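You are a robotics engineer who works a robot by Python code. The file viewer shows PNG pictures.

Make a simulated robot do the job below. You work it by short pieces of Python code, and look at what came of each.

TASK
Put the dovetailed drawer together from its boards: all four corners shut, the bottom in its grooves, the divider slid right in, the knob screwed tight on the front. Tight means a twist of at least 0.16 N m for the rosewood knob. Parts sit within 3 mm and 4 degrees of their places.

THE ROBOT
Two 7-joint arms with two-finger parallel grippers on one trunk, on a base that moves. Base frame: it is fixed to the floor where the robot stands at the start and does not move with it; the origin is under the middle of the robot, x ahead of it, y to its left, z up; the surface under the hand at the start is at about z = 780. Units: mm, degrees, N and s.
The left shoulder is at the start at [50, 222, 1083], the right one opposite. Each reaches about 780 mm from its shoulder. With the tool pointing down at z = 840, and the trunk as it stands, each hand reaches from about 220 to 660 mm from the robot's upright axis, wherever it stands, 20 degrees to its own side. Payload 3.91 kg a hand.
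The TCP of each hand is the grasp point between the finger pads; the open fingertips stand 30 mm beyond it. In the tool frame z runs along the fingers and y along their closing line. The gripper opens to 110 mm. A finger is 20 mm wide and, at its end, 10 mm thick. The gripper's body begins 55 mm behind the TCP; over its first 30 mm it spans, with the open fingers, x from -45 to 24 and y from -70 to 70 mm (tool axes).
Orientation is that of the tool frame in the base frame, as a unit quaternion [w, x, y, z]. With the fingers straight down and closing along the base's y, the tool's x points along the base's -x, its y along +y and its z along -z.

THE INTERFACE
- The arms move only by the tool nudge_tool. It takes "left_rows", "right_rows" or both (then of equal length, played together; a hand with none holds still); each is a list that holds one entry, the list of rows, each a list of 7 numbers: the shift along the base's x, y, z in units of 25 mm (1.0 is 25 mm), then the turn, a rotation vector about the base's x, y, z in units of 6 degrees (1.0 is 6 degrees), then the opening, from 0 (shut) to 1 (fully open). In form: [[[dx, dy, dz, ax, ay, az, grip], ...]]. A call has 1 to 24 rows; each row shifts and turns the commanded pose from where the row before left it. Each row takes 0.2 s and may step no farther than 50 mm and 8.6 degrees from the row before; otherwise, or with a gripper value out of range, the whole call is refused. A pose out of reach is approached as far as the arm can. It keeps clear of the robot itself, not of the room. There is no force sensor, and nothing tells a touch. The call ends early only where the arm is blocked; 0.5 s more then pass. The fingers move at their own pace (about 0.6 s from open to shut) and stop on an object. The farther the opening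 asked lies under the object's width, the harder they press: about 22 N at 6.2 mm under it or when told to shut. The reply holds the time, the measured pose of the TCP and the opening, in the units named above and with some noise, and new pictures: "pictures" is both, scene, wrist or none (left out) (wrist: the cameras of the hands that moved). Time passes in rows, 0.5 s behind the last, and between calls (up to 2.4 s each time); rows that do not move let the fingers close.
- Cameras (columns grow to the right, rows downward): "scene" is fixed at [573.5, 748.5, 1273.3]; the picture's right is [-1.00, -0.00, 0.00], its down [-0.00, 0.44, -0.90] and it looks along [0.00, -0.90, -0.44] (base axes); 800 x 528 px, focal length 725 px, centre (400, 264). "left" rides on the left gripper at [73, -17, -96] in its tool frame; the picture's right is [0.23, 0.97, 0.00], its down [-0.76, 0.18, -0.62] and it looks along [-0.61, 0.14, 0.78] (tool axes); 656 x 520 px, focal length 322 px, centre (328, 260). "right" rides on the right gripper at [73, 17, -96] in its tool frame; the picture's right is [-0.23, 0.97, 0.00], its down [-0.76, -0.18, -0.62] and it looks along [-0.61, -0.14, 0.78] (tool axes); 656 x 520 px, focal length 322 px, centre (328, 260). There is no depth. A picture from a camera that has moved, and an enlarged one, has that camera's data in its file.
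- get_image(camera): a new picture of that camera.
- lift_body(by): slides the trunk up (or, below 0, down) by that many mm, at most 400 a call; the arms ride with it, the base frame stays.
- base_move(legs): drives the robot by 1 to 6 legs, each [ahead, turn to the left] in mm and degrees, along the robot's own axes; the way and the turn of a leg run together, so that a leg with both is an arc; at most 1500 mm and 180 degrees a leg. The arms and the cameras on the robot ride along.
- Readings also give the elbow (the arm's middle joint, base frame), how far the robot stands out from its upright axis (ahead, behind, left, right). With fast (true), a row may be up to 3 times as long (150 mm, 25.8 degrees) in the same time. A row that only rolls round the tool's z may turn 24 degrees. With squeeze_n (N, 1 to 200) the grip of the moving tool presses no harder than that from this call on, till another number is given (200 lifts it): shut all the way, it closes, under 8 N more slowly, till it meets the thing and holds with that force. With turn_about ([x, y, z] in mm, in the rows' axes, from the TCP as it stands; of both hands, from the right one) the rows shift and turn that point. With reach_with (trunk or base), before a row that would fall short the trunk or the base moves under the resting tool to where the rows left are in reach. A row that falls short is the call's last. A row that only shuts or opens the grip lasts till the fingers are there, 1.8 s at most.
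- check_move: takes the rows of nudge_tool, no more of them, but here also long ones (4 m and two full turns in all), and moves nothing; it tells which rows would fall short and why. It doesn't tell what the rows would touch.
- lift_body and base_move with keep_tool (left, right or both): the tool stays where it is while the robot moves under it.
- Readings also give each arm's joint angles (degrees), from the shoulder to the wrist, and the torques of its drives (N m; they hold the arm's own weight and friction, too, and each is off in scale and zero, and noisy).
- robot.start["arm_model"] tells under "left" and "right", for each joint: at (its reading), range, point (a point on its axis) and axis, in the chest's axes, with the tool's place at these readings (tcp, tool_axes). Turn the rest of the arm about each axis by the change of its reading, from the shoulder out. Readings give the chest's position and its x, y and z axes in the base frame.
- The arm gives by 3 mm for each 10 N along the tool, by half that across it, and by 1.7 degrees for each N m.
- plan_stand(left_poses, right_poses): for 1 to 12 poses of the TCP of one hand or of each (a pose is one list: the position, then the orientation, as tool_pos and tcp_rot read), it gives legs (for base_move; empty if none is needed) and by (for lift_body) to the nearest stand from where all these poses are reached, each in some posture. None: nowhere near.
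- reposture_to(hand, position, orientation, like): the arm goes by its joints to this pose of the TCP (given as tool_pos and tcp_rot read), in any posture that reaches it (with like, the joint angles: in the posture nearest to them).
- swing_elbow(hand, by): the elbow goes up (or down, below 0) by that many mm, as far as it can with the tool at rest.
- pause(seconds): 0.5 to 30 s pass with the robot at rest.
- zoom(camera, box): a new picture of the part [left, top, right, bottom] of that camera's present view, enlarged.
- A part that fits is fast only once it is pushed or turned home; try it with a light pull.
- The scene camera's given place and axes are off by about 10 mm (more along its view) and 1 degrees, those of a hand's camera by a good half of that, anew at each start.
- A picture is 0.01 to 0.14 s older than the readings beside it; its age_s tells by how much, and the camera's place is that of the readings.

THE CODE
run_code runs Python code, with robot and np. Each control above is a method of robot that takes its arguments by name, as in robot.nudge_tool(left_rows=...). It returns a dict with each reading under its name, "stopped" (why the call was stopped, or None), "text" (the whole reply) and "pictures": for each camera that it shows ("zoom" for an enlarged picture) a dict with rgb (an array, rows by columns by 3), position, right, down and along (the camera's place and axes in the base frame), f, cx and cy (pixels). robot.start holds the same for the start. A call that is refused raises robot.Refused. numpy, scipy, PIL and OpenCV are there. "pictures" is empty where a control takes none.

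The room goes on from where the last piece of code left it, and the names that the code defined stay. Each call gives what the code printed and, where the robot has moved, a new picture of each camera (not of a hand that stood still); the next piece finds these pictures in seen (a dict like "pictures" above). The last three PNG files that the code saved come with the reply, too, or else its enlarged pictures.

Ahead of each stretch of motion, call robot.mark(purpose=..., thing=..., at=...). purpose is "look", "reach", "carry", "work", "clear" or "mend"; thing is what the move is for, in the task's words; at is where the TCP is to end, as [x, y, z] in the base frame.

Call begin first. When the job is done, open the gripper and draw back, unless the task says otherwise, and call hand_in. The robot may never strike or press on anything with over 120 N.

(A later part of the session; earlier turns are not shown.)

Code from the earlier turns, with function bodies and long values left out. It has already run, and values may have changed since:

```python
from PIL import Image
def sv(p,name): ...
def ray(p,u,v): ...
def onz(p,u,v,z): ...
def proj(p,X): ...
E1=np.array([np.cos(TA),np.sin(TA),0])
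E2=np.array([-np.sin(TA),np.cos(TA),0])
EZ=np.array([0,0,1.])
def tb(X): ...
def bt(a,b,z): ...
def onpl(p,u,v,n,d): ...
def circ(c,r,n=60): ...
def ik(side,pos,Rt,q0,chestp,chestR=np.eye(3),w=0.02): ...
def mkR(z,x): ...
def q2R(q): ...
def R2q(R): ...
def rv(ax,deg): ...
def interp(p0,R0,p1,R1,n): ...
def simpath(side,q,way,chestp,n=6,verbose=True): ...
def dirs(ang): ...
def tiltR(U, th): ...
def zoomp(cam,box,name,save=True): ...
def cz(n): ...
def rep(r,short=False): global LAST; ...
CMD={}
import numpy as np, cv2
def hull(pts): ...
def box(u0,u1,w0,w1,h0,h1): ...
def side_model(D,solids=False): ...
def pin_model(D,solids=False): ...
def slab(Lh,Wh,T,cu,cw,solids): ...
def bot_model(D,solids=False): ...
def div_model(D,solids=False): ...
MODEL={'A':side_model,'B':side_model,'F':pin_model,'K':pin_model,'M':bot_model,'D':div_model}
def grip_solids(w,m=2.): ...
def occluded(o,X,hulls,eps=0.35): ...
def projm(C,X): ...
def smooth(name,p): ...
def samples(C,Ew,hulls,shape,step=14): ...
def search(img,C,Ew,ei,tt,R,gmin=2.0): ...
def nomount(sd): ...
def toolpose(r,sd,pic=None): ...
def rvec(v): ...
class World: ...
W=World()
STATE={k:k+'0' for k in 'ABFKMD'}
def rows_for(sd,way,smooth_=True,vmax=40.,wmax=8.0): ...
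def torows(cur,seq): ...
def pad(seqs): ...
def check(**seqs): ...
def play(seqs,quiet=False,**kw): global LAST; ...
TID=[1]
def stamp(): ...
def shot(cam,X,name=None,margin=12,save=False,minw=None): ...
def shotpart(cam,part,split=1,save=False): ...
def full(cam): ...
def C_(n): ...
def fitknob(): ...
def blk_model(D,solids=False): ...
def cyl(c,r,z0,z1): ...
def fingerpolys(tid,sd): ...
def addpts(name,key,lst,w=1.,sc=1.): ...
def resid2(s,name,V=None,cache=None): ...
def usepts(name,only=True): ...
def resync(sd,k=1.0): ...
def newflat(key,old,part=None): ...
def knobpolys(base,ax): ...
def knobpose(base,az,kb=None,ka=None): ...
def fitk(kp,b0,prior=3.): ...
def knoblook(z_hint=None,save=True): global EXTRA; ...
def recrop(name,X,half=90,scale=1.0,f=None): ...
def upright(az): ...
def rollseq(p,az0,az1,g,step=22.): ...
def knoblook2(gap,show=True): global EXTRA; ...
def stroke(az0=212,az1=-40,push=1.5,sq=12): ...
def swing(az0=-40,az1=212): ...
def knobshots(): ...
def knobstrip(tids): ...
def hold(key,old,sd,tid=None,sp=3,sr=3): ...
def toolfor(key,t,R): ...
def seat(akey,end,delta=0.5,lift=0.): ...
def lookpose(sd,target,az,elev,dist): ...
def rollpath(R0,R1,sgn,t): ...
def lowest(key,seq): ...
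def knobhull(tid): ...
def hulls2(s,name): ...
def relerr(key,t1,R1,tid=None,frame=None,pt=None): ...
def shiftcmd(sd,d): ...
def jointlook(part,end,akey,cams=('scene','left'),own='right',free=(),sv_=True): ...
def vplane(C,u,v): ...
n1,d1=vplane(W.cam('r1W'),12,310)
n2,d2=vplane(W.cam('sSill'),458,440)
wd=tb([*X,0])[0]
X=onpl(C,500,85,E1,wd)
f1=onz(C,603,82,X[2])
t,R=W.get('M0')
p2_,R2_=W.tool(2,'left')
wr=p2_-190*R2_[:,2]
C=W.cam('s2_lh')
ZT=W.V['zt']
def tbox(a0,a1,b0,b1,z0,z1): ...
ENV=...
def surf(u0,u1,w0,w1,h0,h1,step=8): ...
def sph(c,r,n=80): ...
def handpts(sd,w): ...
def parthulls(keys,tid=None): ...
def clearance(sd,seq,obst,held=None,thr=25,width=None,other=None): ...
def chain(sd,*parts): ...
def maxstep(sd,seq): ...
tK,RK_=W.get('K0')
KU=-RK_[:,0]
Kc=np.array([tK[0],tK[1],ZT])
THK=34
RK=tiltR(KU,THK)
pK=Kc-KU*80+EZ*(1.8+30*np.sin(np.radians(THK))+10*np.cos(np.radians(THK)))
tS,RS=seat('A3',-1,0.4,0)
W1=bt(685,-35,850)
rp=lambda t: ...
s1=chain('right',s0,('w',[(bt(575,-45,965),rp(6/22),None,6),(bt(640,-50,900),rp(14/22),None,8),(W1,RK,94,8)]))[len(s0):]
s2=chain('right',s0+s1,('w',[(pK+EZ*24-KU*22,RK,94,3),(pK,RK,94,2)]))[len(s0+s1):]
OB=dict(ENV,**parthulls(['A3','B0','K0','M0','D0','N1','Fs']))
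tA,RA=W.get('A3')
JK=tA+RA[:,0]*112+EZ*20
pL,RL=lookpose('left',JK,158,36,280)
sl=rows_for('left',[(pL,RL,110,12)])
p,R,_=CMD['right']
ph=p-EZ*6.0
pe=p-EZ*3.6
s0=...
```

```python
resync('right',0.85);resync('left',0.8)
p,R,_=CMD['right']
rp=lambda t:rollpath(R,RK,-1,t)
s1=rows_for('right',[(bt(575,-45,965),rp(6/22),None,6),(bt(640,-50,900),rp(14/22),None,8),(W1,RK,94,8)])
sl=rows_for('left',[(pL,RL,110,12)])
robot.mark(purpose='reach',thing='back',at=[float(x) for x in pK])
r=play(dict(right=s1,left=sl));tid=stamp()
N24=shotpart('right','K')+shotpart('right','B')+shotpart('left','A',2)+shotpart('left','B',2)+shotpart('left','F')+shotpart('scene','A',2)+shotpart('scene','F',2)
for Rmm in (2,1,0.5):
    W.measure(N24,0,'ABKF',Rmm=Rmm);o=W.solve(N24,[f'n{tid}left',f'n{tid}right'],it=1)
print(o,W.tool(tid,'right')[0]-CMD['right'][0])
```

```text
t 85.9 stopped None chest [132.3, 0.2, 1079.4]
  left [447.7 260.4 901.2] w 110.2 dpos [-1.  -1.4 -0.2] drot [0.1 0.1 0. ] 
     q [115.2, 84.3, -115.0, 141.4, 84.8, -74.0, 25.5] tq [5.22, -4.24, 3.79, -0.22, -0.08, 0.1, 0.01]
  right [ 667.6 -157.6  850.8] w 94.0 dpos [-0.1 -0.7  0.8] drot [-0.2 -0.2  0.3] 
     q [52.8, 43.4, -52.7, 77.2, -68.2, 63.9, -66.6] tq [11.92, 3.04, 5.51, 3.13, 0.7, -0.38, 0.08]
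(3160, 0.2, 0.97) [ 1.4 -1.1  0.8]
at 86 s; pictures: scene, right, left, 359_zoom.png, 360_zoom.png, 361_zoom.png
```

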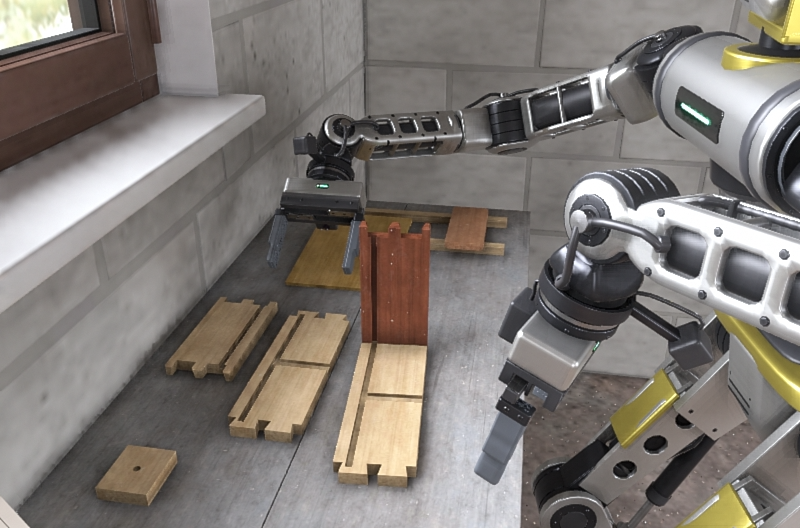

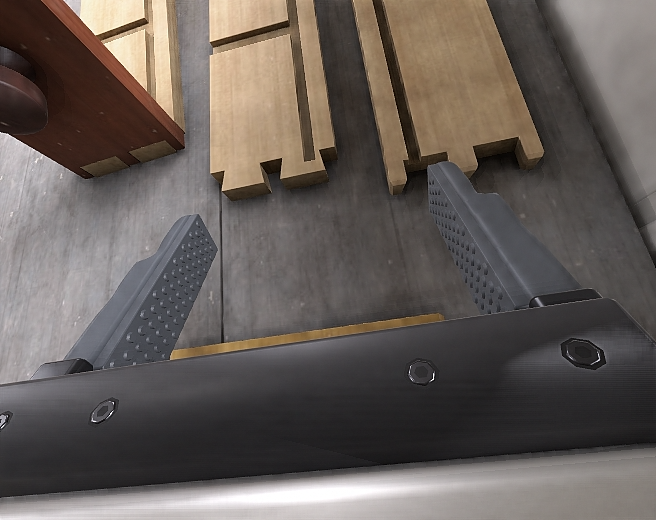

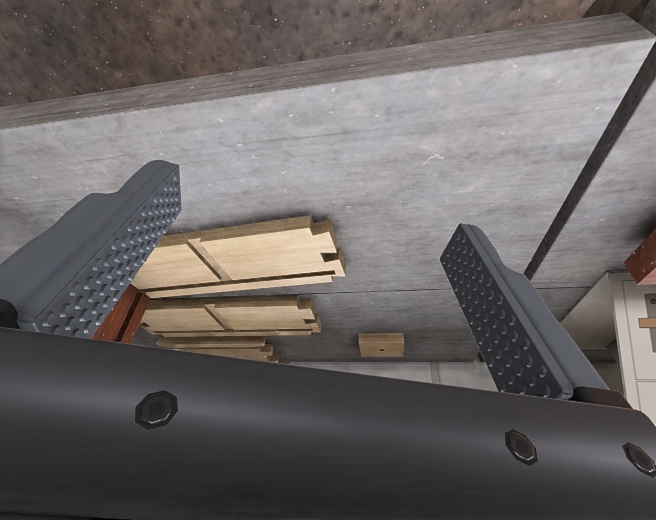

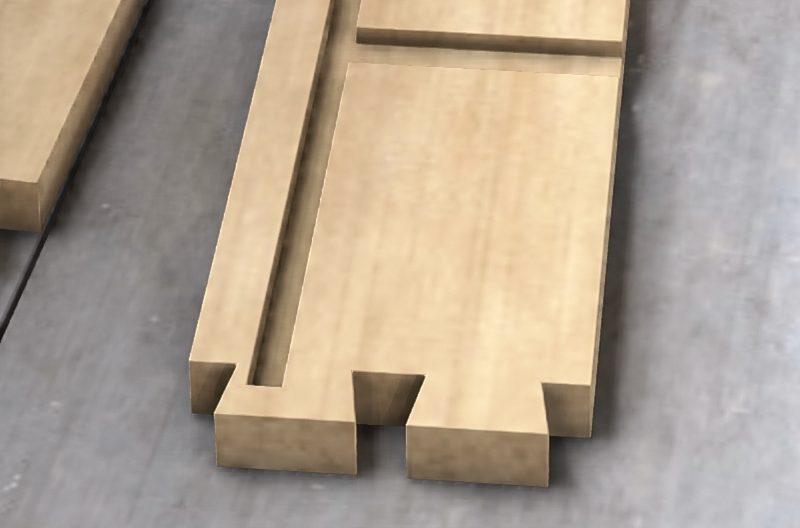

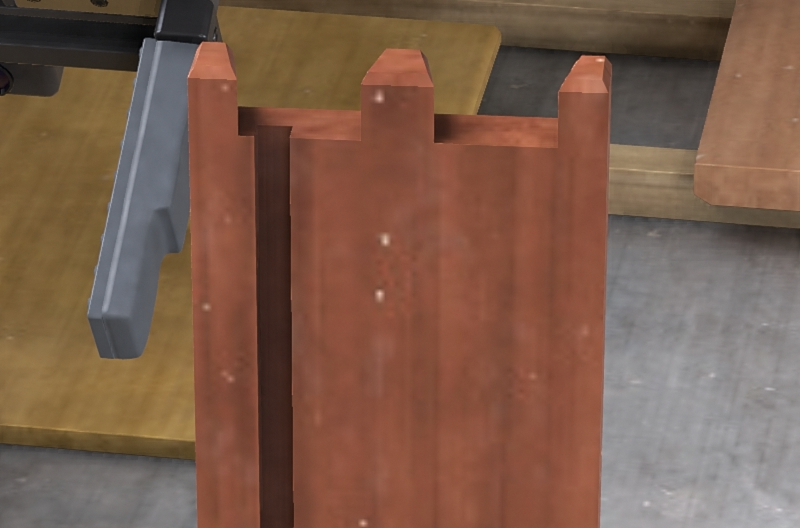

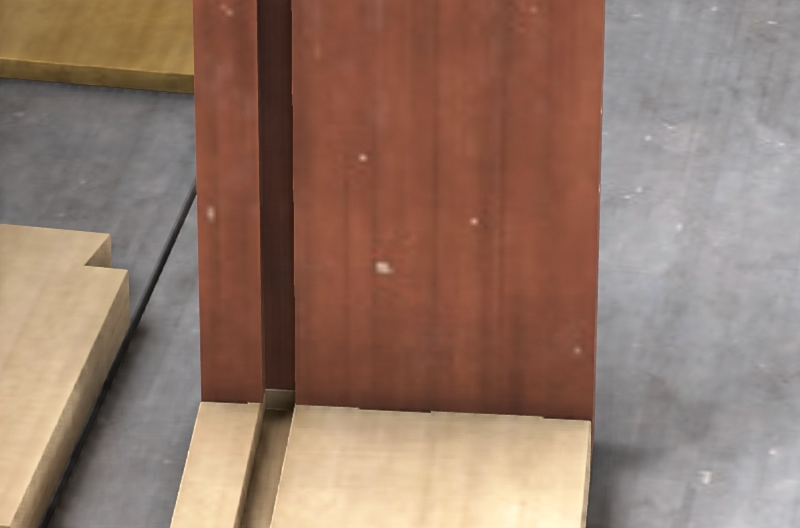

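```python
resync('right',0.6)
s2=chain('right',('w',[(pK+EZ*24-KU*22,RK,94,3),(pK,RK,94,2)]),[(pK,RK,94),(pK,RK,0)])
robot.mark(purpose='reach',thing='back',at=[float(x) for x in pK])
r=play(dict(right=s2));newflat('K1','K0');tid=stamp()
N25=shotpart('right','K',2)+shotpart('scene','K',2)+shotpart('right','B')+shotpart('left','K')+shotpart('left','A')
for Rmm in (2,1,0.5):
    W.measure(N25,0,'ABK',Rmm=Rmm);o=W.solve(N25,['K1',f'n{tid}left',f'n{tid}right'],it=1)
print(o,W.tool(tid,'right')[0]-CMD['right'][0]);W.rep(['K0','K1'])
hold('K2','K1','right')
tS,RS=seat('A4',1,0.7,0)
# the gripped end is +u of the back: turn the seat frame so that this end is up
FL=np.diag([-1,1,1.])
tl,Rl=W.get('K2',local=True);print(Rl.T@(-tl))
W.show(N25[0],'o1.png');
```

```text
t 88.5 stopped None chest [132.3, 0.2, 1079.4]
  left [447.7 260.4 901.2] w 110.2 dpos [-1.  -1.4 -0.2] drot [0.1 0.1 0. ] 
     q [115.2, 84.3, -115.0, 141.4, 84.8, -74.0, 25.5] tq [5.37, -4.25, 3.88, -0.21, -0.11, 0.08, 0.01]
  right [ 755.9 -114.4  805.9] w 0.0 dpos [ 0.   1.2 -0.2] drot [-0.1 -0.   0.1] 
     q [63.1, 18.8, -54.3, 34.7, -69.3, 69.0, -84.3] tq [14.68, 1.2, 3.47, 3.6, 0.86, -0.12, 0.1]
(992, 0.16, 0.96) [0.2 1.2 0.2]
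K0 770.31(0.00) -36.92(0.00) -100.39(0.00)
K1 772.09(0.36) -37.78(2.01) -99.82(0.13)

K2 in tool [21.4  1.7 80. ] [[-0.56, 0.012, -0.828], [0.006, 1.0, 0.01], [0.828, 0.0, -0.56]]
[78.2 -2.7 27. ]
at 89 s; pictures: scene, right, o1.png
```

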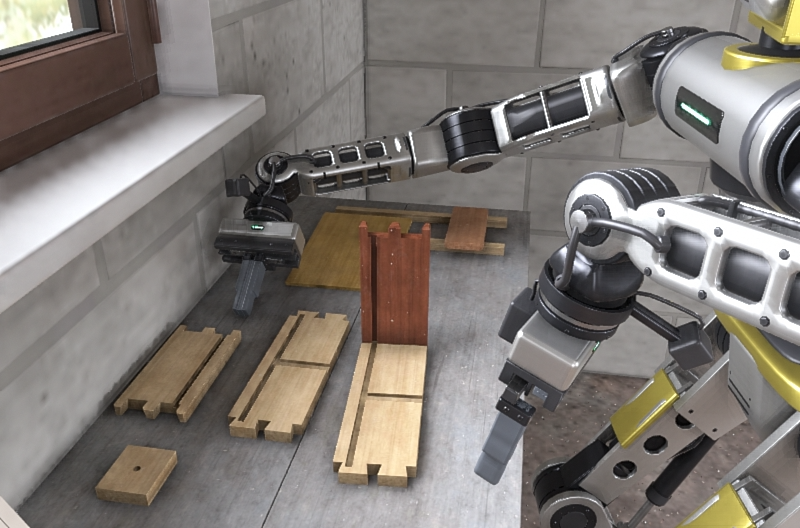

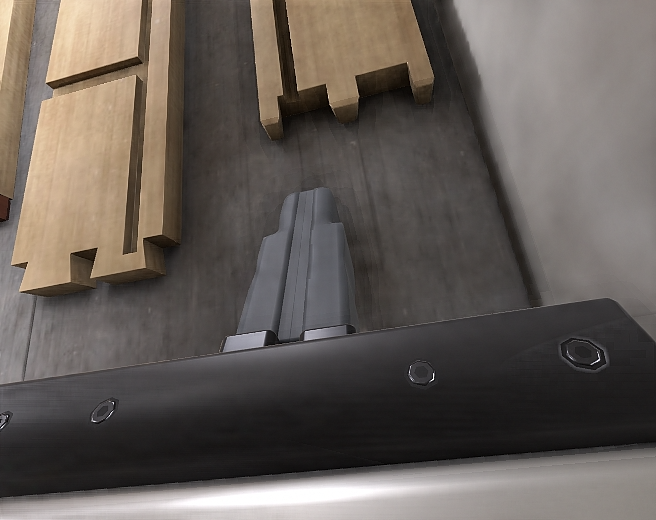

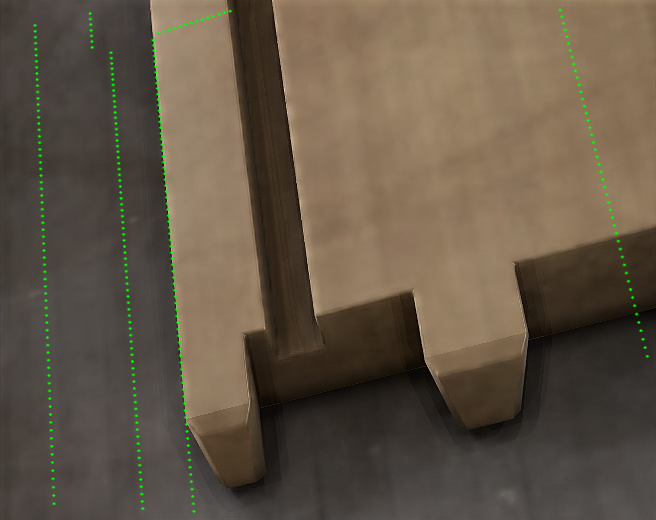

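```python
STATE['K']='K1';W.state[25]['K']='K1'
nf=full('right');sf=full('scene')
a1=onz(W.cam(nf),259,108,ZT+13.8);a2=onz(W.cam(nf),433,66,ZT+13.8)
print(tb(a1),tb(a2))
W.pics['old']=W.pics[N25[0]]
Cn=W.cam(N25[0]);q1=onz(Cn,245,335,ZT+13.8);q2=onz(Cn,413,290,ZT+13.8);q3=onz(Cn,515,263,ZT+13.8);print(tb(q1),tb(q2),tb(q3))
wd_=(q3-q1)/np.linalg.norm(q3-q1);ud=np.cross(wd_,EZ);c_=(q2+q3)/2-ud*W.V['Q']
W.flat('K1',c_[0],c_[1],np.degrees(np.arctan2(ud[1],ud[0])))
newflat('B1','B0');W.state[25]['B']='B1'
N25=shotpart('right','K',2)+shotpart('scene','K',2)+shotpart('right','B')+shotpart('left','K')+shotpart('left','A')+shotpart('scene','B',2)+shotpart('left','B')
for i in range(6):W.V[f'n25right.{i}']=0
for Rmm in (2,1,0.5):
    W.measure(N25,0,'ABK',Rmm=Rmm);o=W.solve(N25,['K1','B1','n25left','n25right'],it=1)
print(o);W.rep(['K0','K1','B0','B1','n25right'])
for k in ('K0','K1','B1'):t,R=W.get(k);print(k,tb(t),np.degrees(np.arctan2(R[:,0]@E1,R[:,0]@E2)))
print('wall',[tb(onz(W.cam(nf),u,v,ZT)) for u,v in ((470,105),(520,270))])
W.show(nf,'o1.png');W.show('r24_K','o2.png')
n=shot('scene',np.array(box(-80,80,-150,60,-30,160))+CMD['right'][0],'rh');sv(W.pics[n][2],'o3.png')
```

```text
[745.6 105.1 793. ] [826.4 104.  793. ]
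[755.2 109.  793. ] [778.8 109.3 793. ] [792.7 109.4 793. ]
(2388, 0.18, 0.98)
K0 770.31(0.00) -36.92(0.00) -100.39(0.00)
K1 804.70(0.03) 36.87(0.09) -99.86(0.03)
B0 674.44(0.00) 35.26(0.00) 79.63(0.00)
B1 674.42(0.03) 35.22(0.05) 79.61(0.02)
n25right 1.00(0.09) -0.50(0.10) 0.49(0.10) 0.01(0.04) 0.04(0.03) -0.03(0.03)

K0 [764.5 101.4 779.2] -179.9116653617994
K1 [785.1 180.2 779.2] 179.55844213496
B1 [657.3 155.2 779.2] 0.08768536176660419
wall [array([841.9,  90.4, 779.2]), array([840.2,  10.9, 779.2])]
at 89 s; pictures: o1.png, o2.png, o3.png
```

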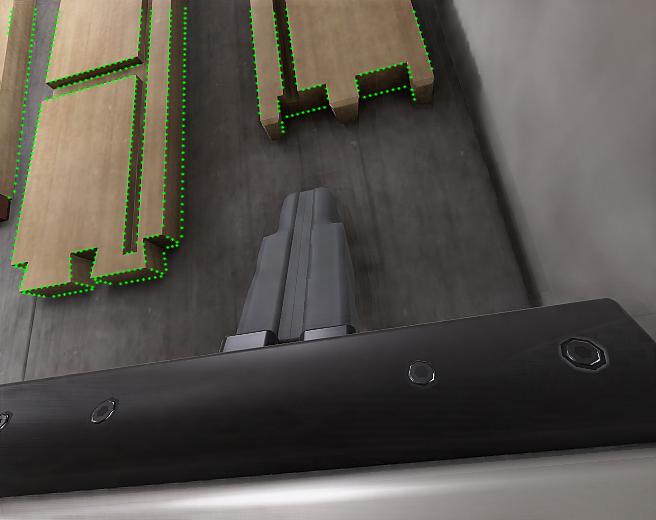

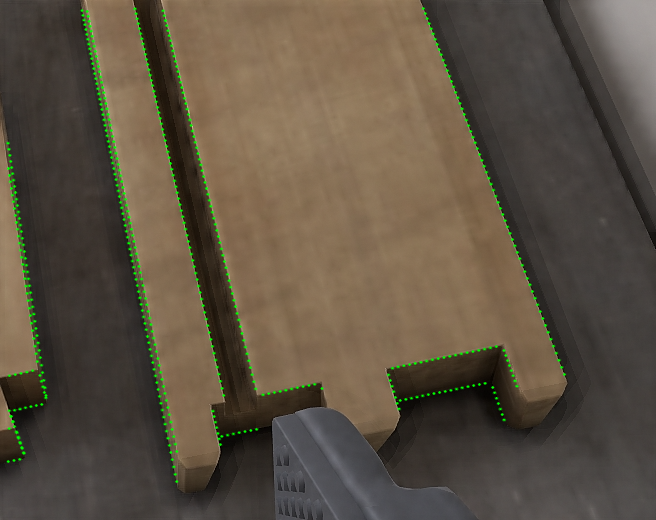

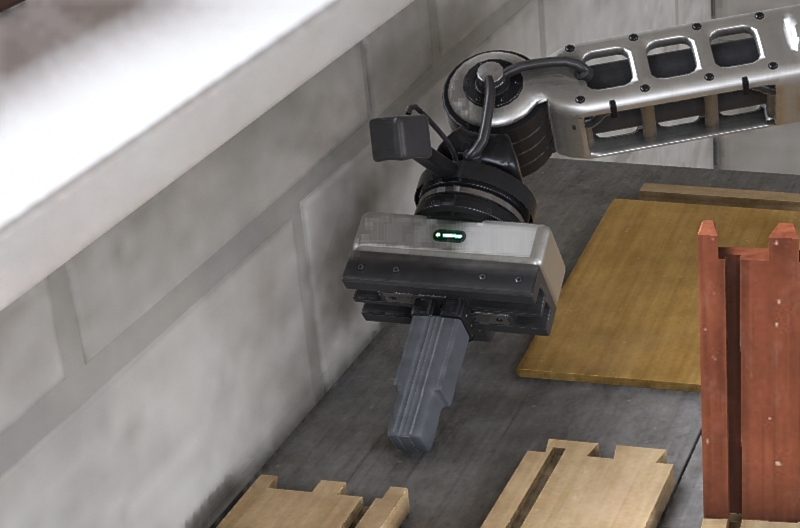

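```python
resync('right',0.5)
tK,RK_=W.get('K1');KU=-RK_[:,0];KW=RK_[:,1];Kc=np.array([tK[0],tK[1],ZT])
U2=rv(EZ,-10)@KU;RH=tiltR(U2,THK)
tip=Kc-KU*81.5+EZ*2.6;pH=tip-30*RH[:,2]+10*RH[:,0]
s=chain('right',('w',[(pH-U2*24+EZ*2,RH,28,4)]),('w',[(pH,RH,28,3)]),('w',[(pH-KW*24.5,RH,28,4)]))
OB=dict(ENV,**parthulls(['A4','B1','M0','D0','N1','F6']))
clearance('right',s,OB)
c=check(right=s)
if 'every row' in c['text']:
    robot.mark(purpose='mend',thing='back',at=[float(x) for x in s[-1][0]])
    r=play(dict(right=s));newflat('K2','K1');tid=stamp();n=full('right');W.show(n,'o1.png')
```

```text
right {('fing', 'table'): (2.0, 1), ('body', 'table'): (23.4, 1), ('body', 'wall'): (6.6, 11), ('body', 'M0'): (20.0, 1), ('body', 'B1'): (24.8, 17)}
17 rows: every row is in reach
t 92.2 stopped None chest [132.2, 0.2, 1079.4]
  left [447.7 260.4 901.2] w 110.2 dpos [-1.  -1.4 -0.2] drot [0.1 0.1 0. ] 
     q [115.2, 84.3, -115.0, 141.4, 84.8, -73.9, 25.5] tq [5.26, -4.5, 3.81, -0.23, -0.11, 0.06, 0.02]
  right [758.4 -58.1 807.2] w 28.2 dpos [-1.7 -0.7  0.3] drot [ 0.2  0.1 -0.1] 
     q [59.9, 19.0, -58.1, 48.8, -74.9, 52.9, -66.4] tq [13.61, 0.57, 4.38, 3.48, 0.65, -0.4, 0.06]
at 92 s; pictures: scene, right, o1.png
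```

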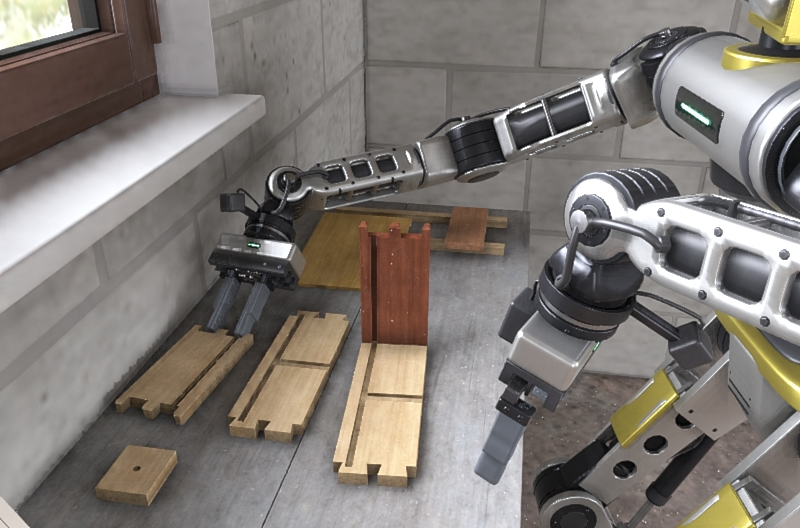

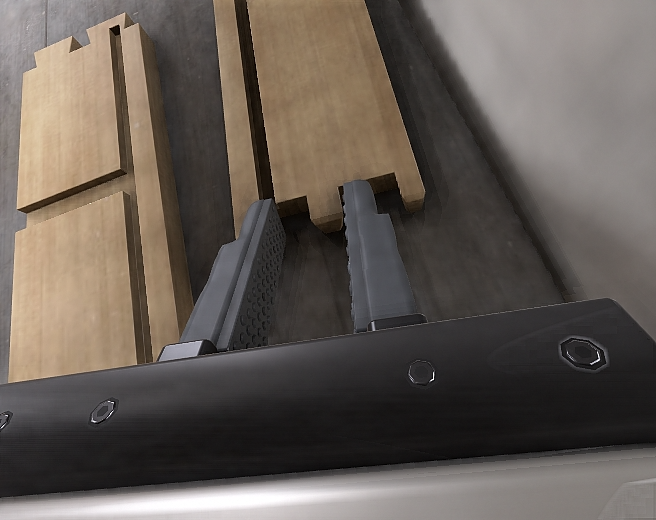

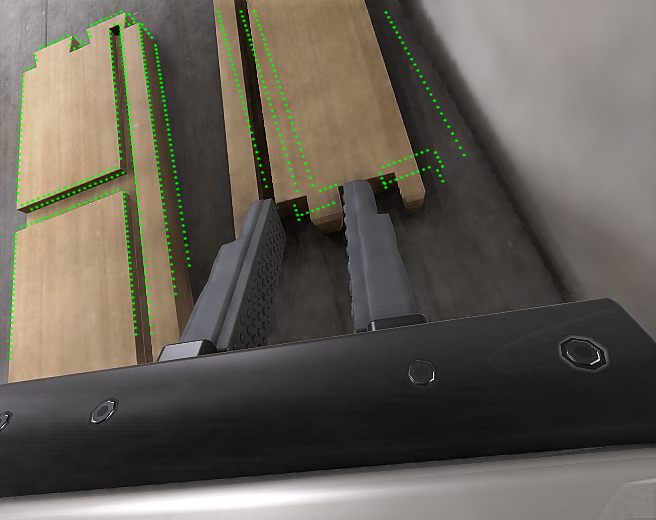

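```python
Cn=W.cam(n);q2=onz(Cn,307,195,ZT+13.8);q4=onz(Cn,394,172,ZT+13.8);e1=onz(Cn,424,190,ZT+13.8);e2=onz(Cn,364,0,ZT+13.8)
ud=(e1-e2)/np.linalg.norm(e1-e2);wd_=np.cross(EZ,ud);c_=q2+wd_*7-ud*W.V['Q']
W.flat('K3',c_[0],c_[1],np.degrees(np.arctan2(ud[1],ud[0])));STATE['K']='K3';W.state[26]['K']='K3'
N26=shotpart('right','K',2)+shotpart('scene','K',2)+shotpart('right','B',2)
for Rmm in (2,1,0.5):
    W.measure(N26,0,'BK',Rmm=Rmm);o=W.solve(N26,['K3','n26right'],it=1)
t,R=W.get('K3');print(o,tb(t),np.degrees(np.arctan2(R[:,0]@E1,R[:,0]@E2)),W.tool(26,'right')[0]-CMD['right'][0])
resync('right',0.8)
tK,RK_=W.get('K3');KU=-RK_[:,0];KW=RK_[:,1];Kc=np.array([tK[0],tK[1],ZT])
RK=tiltR(KU,THK);pK=Kc-KU*80+EZ*(1.8+30*np.sin(np.radians(THK))+10*np.cos(np.radians(THK)))
p,R,_=CMD['right'];pb=pK-KU*52+EZ*1
s=chain('right',[(p+KW*1.5-KU*5,R,28),(p+KW*3-KU*15,R,28),(pb,RK,28),(pb,RK,94)],('w',[(pK,RK,94,4)]))
clearance('right',s,dict(OB,**parthulls(['K3'])),thr=15);clearance('right',s[3:],dict(parthulls(['K3'])),thr=15)
print(KU@(pb-p),KW@(pb-p))
check(right=s);W.show(N26[1],'o1.png');
```

```text
(1206, 0.19, 0.99) [776.7 180.4 779.2] -173.67578852581258 [-0.  -0.4  0.2]
right {('fing', 'table'): (1.8, 10), ('fing', 'K3'): (-3.3, 1), ('fing', 'B1'): (3.5, 4), ('fing', 'wall'): (14.1, 10)}
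right {('fing', 'K3'): (5.6, 1)}
-29.276581892428055 7.270372598850633
10 rows: every row is in reach
at 92 s; pictures: scene, o1.png
```

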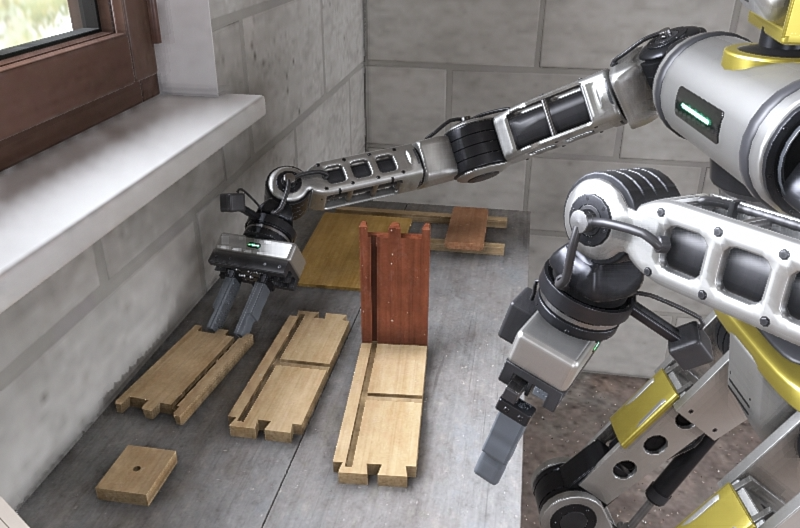

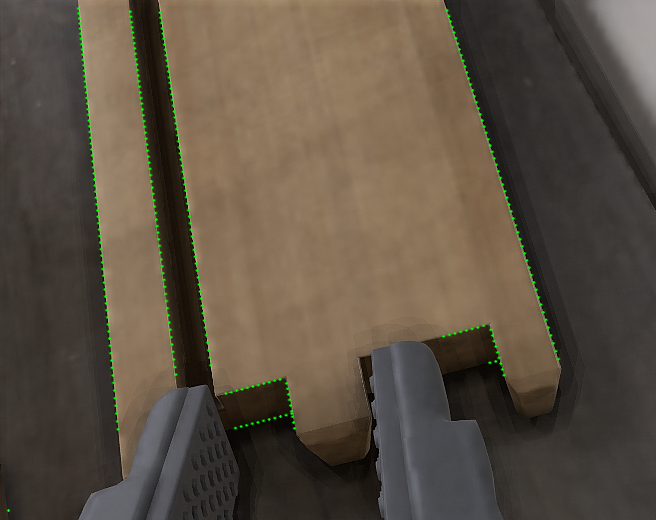

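```python
pb=pK-KU*42+EZ*1
s=chain('right',[(p+KW*1.5-KU*5,R,28),(p+KW*3-KU*15,R,28),(pb,RK,28),(pb,RK,28),(pb,RK,94)],('w',[(pK,RK,94,3)]))
clearance('right',s[1:],dict(OB),thr=15)
robot.mark(purpose='mend',thing='back',at=[float(x) for x in pK])
r=play(dict(right=s));tid=stamp();n=full('right');W.show(n,'o1.png');
```

```text
right {('fing', 'table'): (1.8, 9), ('fing', 'B1'): (4.6, 4), ('fing', 'wall'): (14.1, 9)}
t 94.9 stopped None chest [132.3, 0.3, 1079.4]
  left [447.7 260.4 901.2] w 110.2 dpos [-1.  -1.4 -0.2] drot [0.1 0.1 0. ] 
     q [115.2, 84.2, -115.0, 141.4, 84.8, -74.0, 25.5] tq [5.24, -4.35, 3.71, -0.23, -0.07, 0.1, -0.01]
  right [772.9 -38.4 805.7] w 94.2 dpos [-0.6 -0.4 -0.4] drot [-0.2 -0.1 -0.2] 
     q [64.0, 10.8, -57.1, 34.0, -72.7, 57.6, -75.2] tq [15.23, -0.15, 3.75, 3.95, 0.79, -0.24, 0.06]
at 95 s; pictures: scene, right, o1.png
```

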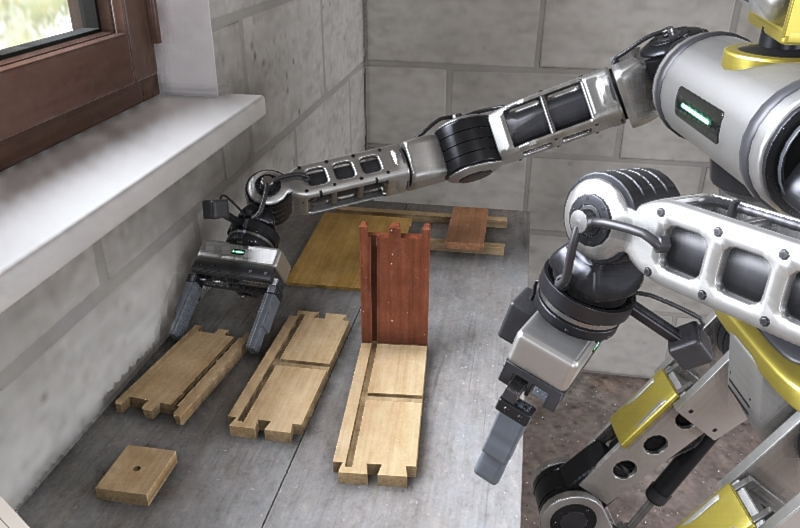

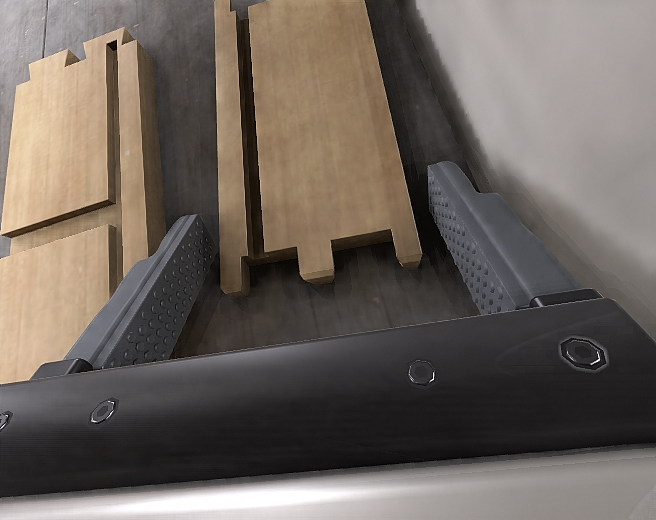

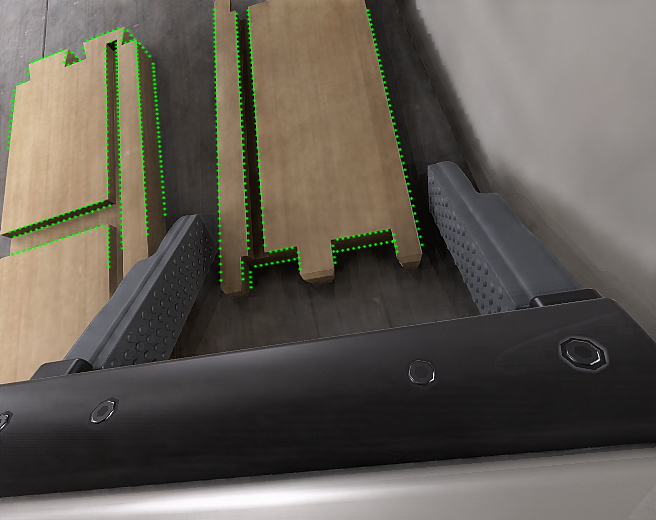

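```python
p,R,_=CMD['right']
robot.mark(purpose='reach',thing='back',at=[float(x) for x in p])
r=play(dict(right=[(p,R,83),(p,R,76),(p,R,0)]))
if r['right_grip_width']>70:
    newflat('K4','K3');tid=stamp()
    N28=shotpart('right','K',2)+shotpart('scene','K',2)+shotpart('right','B',2)
    for Rmm in (2,1,0.5):
        W.measure(N28,0,'BK',Rmm=Rmm);o=W.solve(N28,['K4',f'n{tid}right'],it=1)
    print(o);W.rep(['K3','K4']);hold('K5','K4','right')
```

```text
t 96.2 stopped None chest [132.3, 0.2, 1079.4]
  left [447.7 260.4 901.2] w 110.2 dpos [-1.  -1.4 -0.2] drot [0.1 0.1 0. ] 
     q [115.2, 84.3, -115.0, 141.4, 84.8, -74.0, 25.5] tq [5.32, -4.44, 3.72, -0.17, -0.1, 0.11, -0.01]
  right [772.9 -38.5 805.9] w 79.6 dpos [-0.6 -0.5 -0.2] drot [-0.1 -0.1 -0.2] 
     q [64.0, 10.8, -57.1, 34.0, -72.7, 57.6, -75.2] tq [14.66, -0.09, 3.5, 3.98, 0.79, -0.29, 0.06]
(1186, 0.2, 0.99)
K3 796.41(0.00) 38.66(0.00) -106.62(0.00)
K4 796.89(0.04) 38.78(0.08) -106.44(0.03)

K5 in tool [22.8 -0.1 81.7] [[-0.561, 0.004, -0.828], [0.002, 1.0, 0.003], [0.828, 0.0, -0.561]]
at 96 s; pictures: scene, right, 412_zoom.png, 413_zoom.png, 414_zoom.png
```

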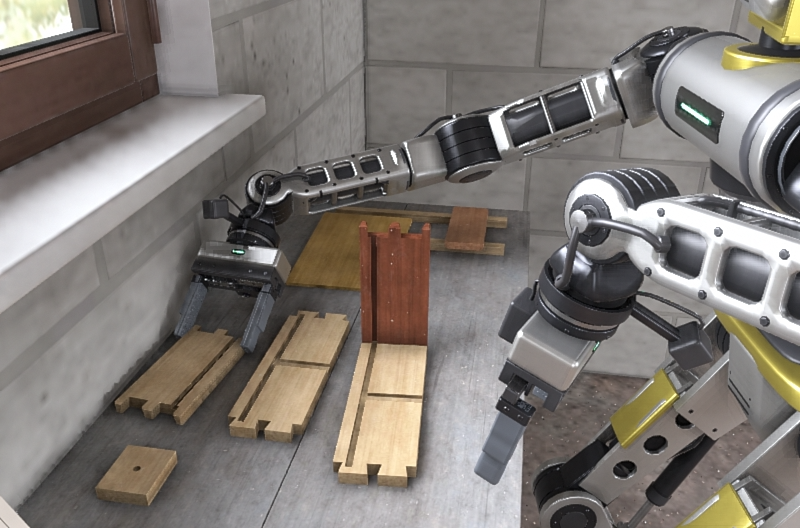

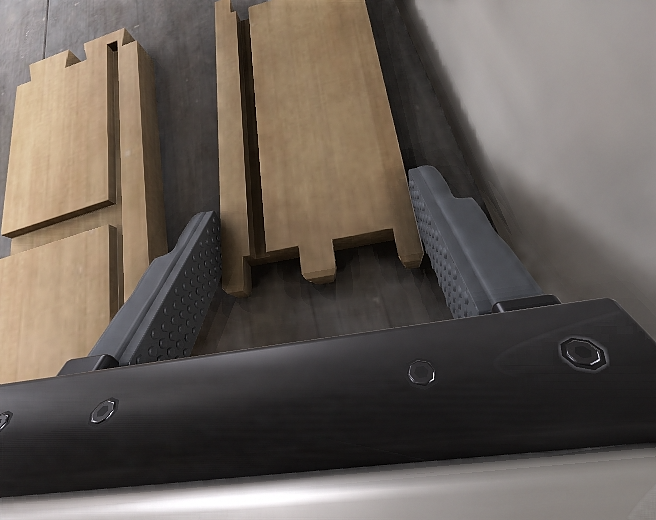

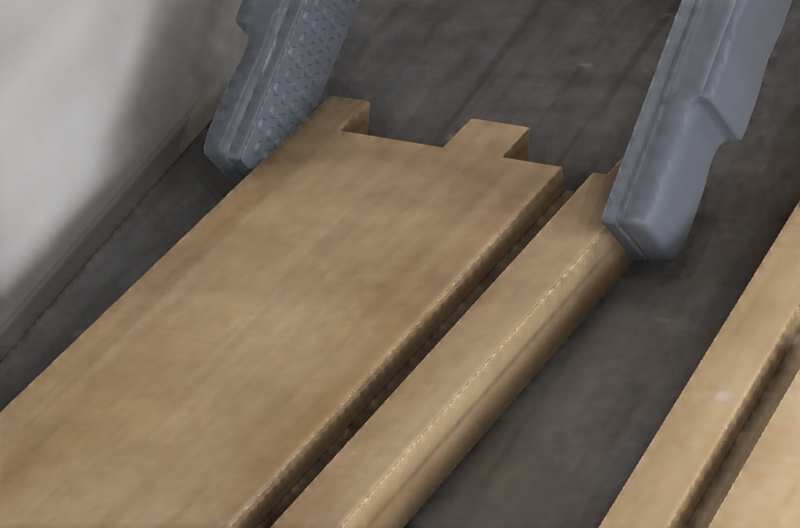

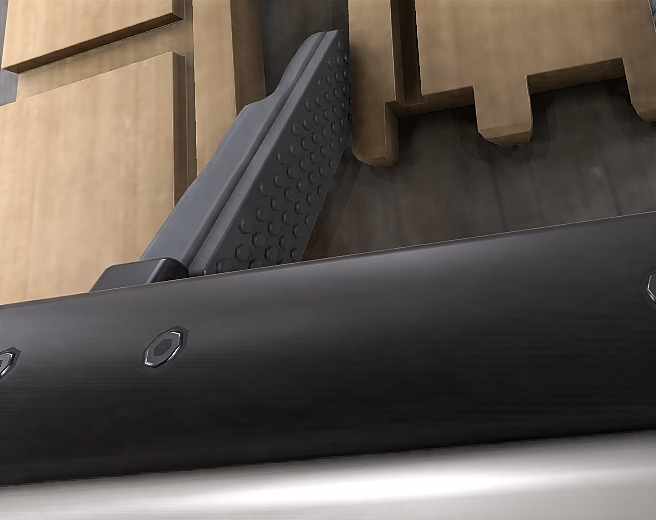

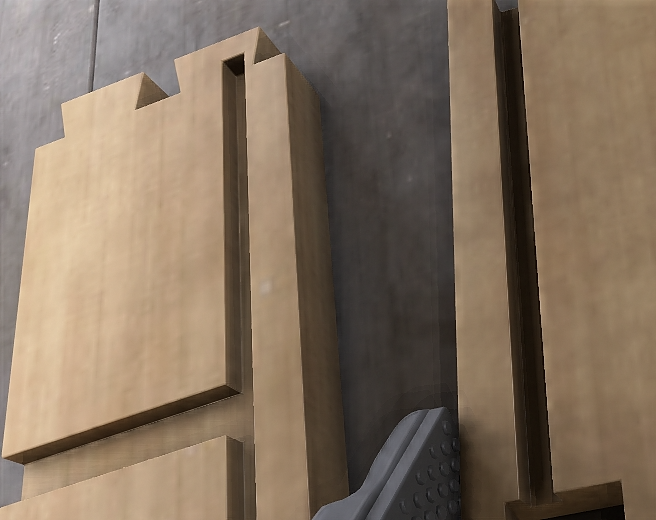

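```python
p,R,_=CMD['right']
tS,RS=seat('A4',1,0.7,22);pI,RI=toolfor('K5',tS,RS);print(tb(pI))
rp=lambda t:rollpath(R,RI,1,t)
sA=rows_for('right',[(p+EZ*24-E1*6,R,None,2),(bt(715,100,860),R,None,2),(bt(665,110,960),rp(0.06),None,3),(bt(645,130,1020),rp(0.14),None,2)])
sB=chain('right',sA,('w',[(bt(600,200,1050),rp(0.55),None,9),(bt(545,285,1005),rp(0.92),None,8),(pI,RI,None,4)]))[len(sA):]
OB=dict(ENV,**parthulls(['A4','B1','M0','D0','N1','F6']))
clearance('right',sA+sB,OB,held='K5',width=80,other=[CMD['left']],thr=40);print(maxstep('right',sA+sB),len(sA),len(sB))
check(right=sA+sB);
q=simpath('right',LAST['right_joint angles'],[(i,s[0],s[1]) for i,s in enumerate(sA+sB)][3::4]+[('end',pI,RI)],np.array([132,0,1079.]),n=2)
```

```text
[533.7 292.8 966.3]
right {('fing', 'table'): (3.3, 1), ('fing', 'wall'): (21.4, 1), ('fing', 'B1'): (12.8, 3), ('body', 'table'): (24.6, 1), ('body', 'wall'): (19.4, 1), ('body', 'B1'): (25.5, 1), ('wrist', 'sill'): (21.0, 3), ('held', 'table'): (1.4, 1), ('held', 'wall'): (20.0, 1), ('held', 'B1'): (18.0, 4), ('cam', 'sill'): (18.4, 4), ('body', 'sill'): (30.9, 6), ('body', 'F6'): (20.5, 8), ('fing', 'F6'): (20.3, 8), ('held', 'F6'): (26.4, 9), ('held', 'A4'): (7.8, 34)}
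(34, np.float64(37.4), np.float64(8.0)) 11 23
34 rows: every row is in reach
3 [ 63.  20. -60.  57. -77.  54. -59.] err 0.0 0.0 worst 0.0 elbow [ 487.8 -226.2  956.5]
7 [ 71.  30. -63.  86. -84.  56. -18.] err 0.0 0.0 worst 0.0 elbow [ 492.8 -273.8 1000.3]
11 [ 79.  28. -64.  88. -84.  61.   7.] err 0.0 0.0 worst 0.0 elbow [ 505.  -259.2 1037.3]
15 [ 84.  23. -67.  88. -87.  63.  44.] err 0.0 0.0 worst 0.0 elbow [ 512.8 -232.6 1059.6]
19 [ 89.  16. -69.  83. -85.  67.  78.] err 0.0 0.0 worst 0.0 elbow [ 516.8 -198.5 1081.4]
23 [ 91.   9. -72.  80. -87.  68. 114.] err 0.0 0.0 worst 0.0 elbow [ 515.7 -159.8 1091.2]
27 [ 92.   0. -76.  74. -87.  68. 148.] err 0.0 0.0 worst 0.0 elbow [ 508.  -114.4 1093.5]
31 [ 90.  -3. -79.  72. -88.  67. 166.] err 0.0 0.0 worst 0.0 elbow [ 503.6  -97.2 1080.8]
end [ 89.  -4. -80.  72. -88.  66. 170.] err 0.0 0.0 worst 0.0 elbow [ 502.9  -95.2 1076.6]
at 96 s; pictures: scene
```

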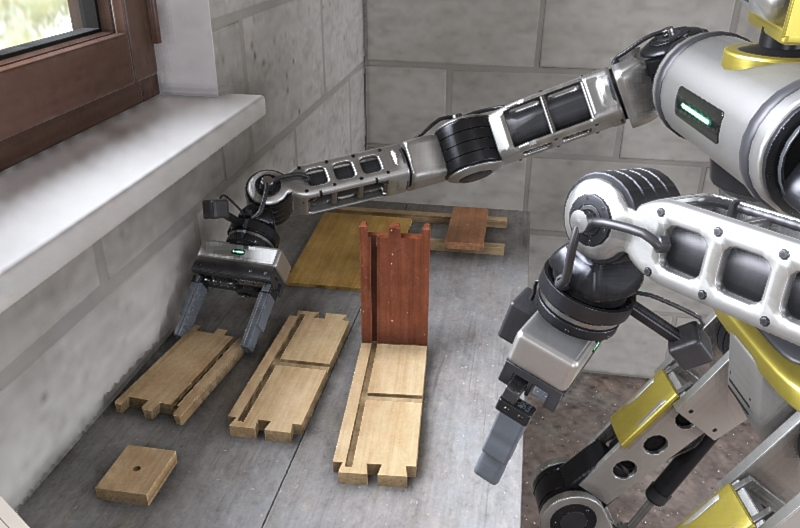

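```python
sA=rows_for('right',[(p+EZ*24-E1*6,R,None,2),(bt(715,100,860),R,None,2),(bt(676,110,960),rp(0.06),None,3),(bt(655,130,1025),rp(0.14),None,2)])
sB=chain('right',sA,('w',[(bt(600,200,1050),rp(0.55),None,9),(bt(545,285,1005),rp(0.92),None,8),(pI,RI,None,4)]))[len(sA):]
clearance('right',sA+sB,OB,held='K5',width=80,thr=25)
robot.mark(purpose='carry',thing='back',at=[float(x) for x in pI])
r=play(dict(right=sA),quiet=True);print(r['stopped'],r['right_grip_width'])
if not r['stopped'] and r['right_grip_width']>70:
    r=play(dict(right=sB))
def jointlook(part,end,akey=None,cams=('scene','left'),own='right',free=(),sv_=True,R3=(2,1,0.5),parts=None):
    tid=stamp();tA,RA=W.get(STATE['A']);XJ=np.array(box(end*125,end*95,-45,45,0,50))@RA.T+tA
    Ns=shotpart(own,part,2)+shotpart(own,'A',2) if own else []
    J=[]
    for c_ in cams:
        Ns+=shotpart(c_,part,2)+shotpart(c_,'A',2);J.append(shot(c_,XJ,'J'))
    Ns+=[j for j in J if j]
    for Rmm in R3:
        W.measure(Ns,0,parts or part+'A',Rmm=Rmm);o=W.solve(Ns,[f'n{tid}left',f'n{tid}right']+list(free),it=1)
    tA,RA=W.get(STATE['A']);tS,RS=seat(STATE['A'],end,0.4,0)
    e=relerr(STATE[part],tS,RS,frame=RA,pt=[-84*end,0,7]);print(o,'tip err (u,w,h)',np.round(e[0],2).tolist(),'rot',np.round(e[1],2).tolist())
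    for sd in ('left','right'):print(sd,'tool-CMD',W.tool(tid,sd)[0]-CMD[sd][0],end='  ')
    W.rep(list(free))
    if sv_:
        ims=[W.show(j) for j in J if j];h=min(i.shape[0] for i in ims);Image.fromarray(np.hstack([i[:h] for i in ims])).save('o1.png')
    return Ns
hold('K6','K5','right')
N29=jointlook('K',1,free=['K6'],R3=(3,1.5,0.8,0.5))
```

```text
right {('fing', 'table'): (3.3, 1), ('fing', 'wall'): (21.4, 1), ('fing', 'B1'): (12.8, 3), ('body', 'table'): (24.6, 1), ('body', 'wall'): (19.4, 1), ('held', 'table'): (1.4, 1), ('held', 'wall'): (20.0, 1), ('wrist', 'sill'): (21.0, 3), ('held', 'B1'): (18.0, 4), ('cam', 'sill'): (18.4, 4), ('body', 'F6'): (21.2, 8), ('held', 'A4'): (7.8, 34)}
None 79.6
t 103.9 stopped None chest [132.0, 0.3, 1078.7]
  left [447.7 260.4 901.2] w 110.2 dpos [-1.  -1.4 -0.2] drot [0.1 0.1 0. ] 
     q [115.4, 84.3, -114.8, 141.4, 85.2, -74.2, 25.5] tq [5.25, -4.29, 3.82, -0.28, -0.11, 0.1, 0.01]
  right [577.1 191.6 966.3] w 79.6 dpos [-0.4 -1.1 -0. ] drot [ 0.1 -0.2  0.2] 
     q [92.1, -2.9, -83.9, 73.0, -84.2, 62.6, 170.1] tq [12.28, 0.28, 6.4, 0.2, 0.17, -0.7, 0.08]
K6 in tool [22.8 -0.1 81.7] [[-0.561, 0.004, -0.828], [0.002, 1.0, 0.003], [0.828, 0.0, -0.561]]
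(2490, 0.29, 0.95) tip err (u,w,h) [-0.19, -0.55, 22.04] rot [-0.3, -0.02, 0.16]
left tool-CMD [-0.9 -1.5 -0.4]  right tool-CMD [-0.4 -0.8  0.2]  K6 -0.16(0.08) -0.06(0.03) -0.23(0.08) 0.07(0.09) 0.02(0.05) 0.01(0.03)
at 104 s; pictures: scene, right, o1.png
```

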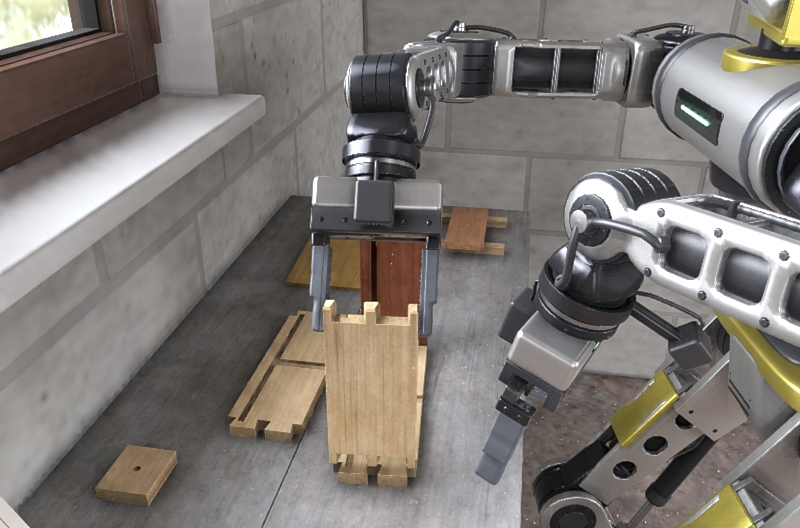

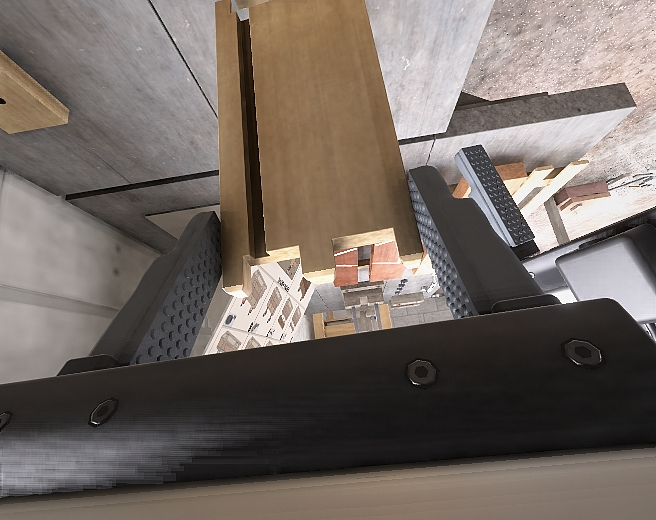

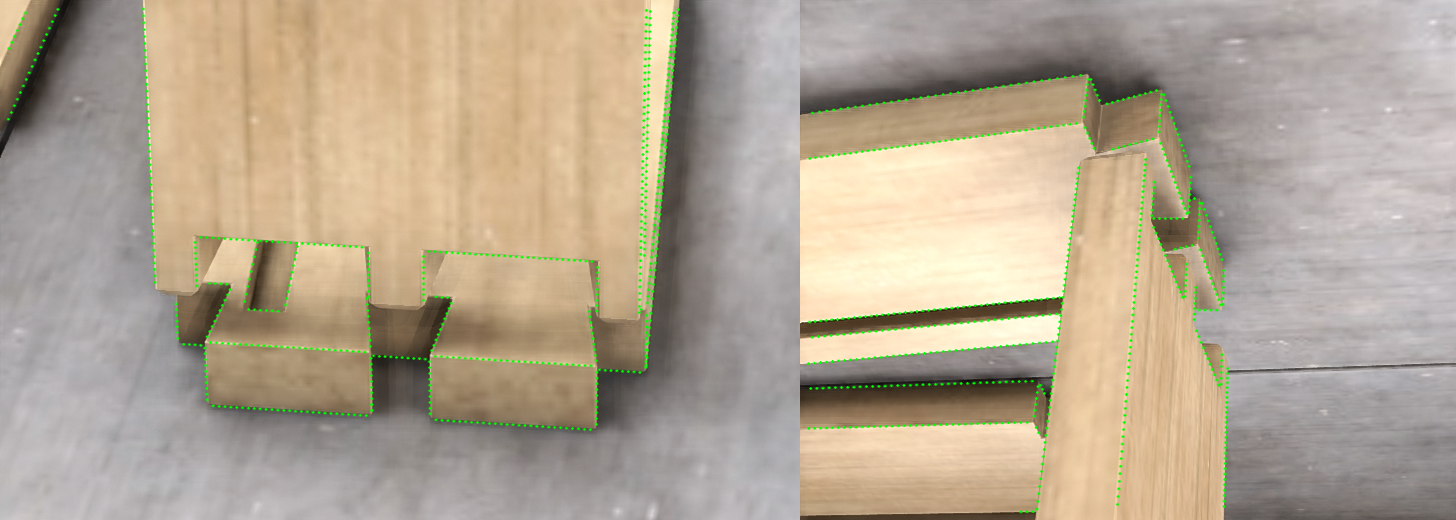

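```python
resync('right')
p1,RI=toolfor('K6',*seat('A4',1,0.8,17));p2,_=toolfor('K6',*seat('A4',1,0.8,8))
robot.mark(purpose='carry',thing='back',at=[float(x) for x in p2])
r=play(dict(right=rows_for('right',[(p1,RI,None,2),(p2,RI,None,4)],smooth_=False)))
newflat('A5','A4')
N30=jointlook('K',1,free=['A5'])
```

```text
t 106.0 stopped None chest [132.0, 0.3, 1078.7]
  left [447.7 260.4 901.2] w 110.2 dpos [-1.  -1.4 -0.2] drot [0.1 0.1 0. ] 
     q [115.4, 84.3, -114.8, 141.4, 85.2, -74.2, 25.5] tq [5.3, -4.43, 3.75, -0.21, -0.11, 0.1, 0.0]
  right [576.2 193.7 952.4] w 79.6 dpos [-1.2  1.2 -0.1] drot [-0.1  0.2  0.1] 
     q [90.7, -3.1, -84.7, 72.7, -84.8, 61.6, 169.8] tq [13.45, 0.55, 6.59, 0.62, 0.19, -0.75, 0.13]
(2536, 0.28, 0.94) tip err (u,w,h) [0.89, 0.04, 8.17] rot [0.12, 0.14, -0.0]
left tool-CMD [-0.9 -1.6 -0.3]  right tool-CMD [-0.4  0.7  0.2]  A5 568.21(0.03) 99.82(0.04) 84.94(0.02)
at 106 s; pictures: scene, right, o1.png
```

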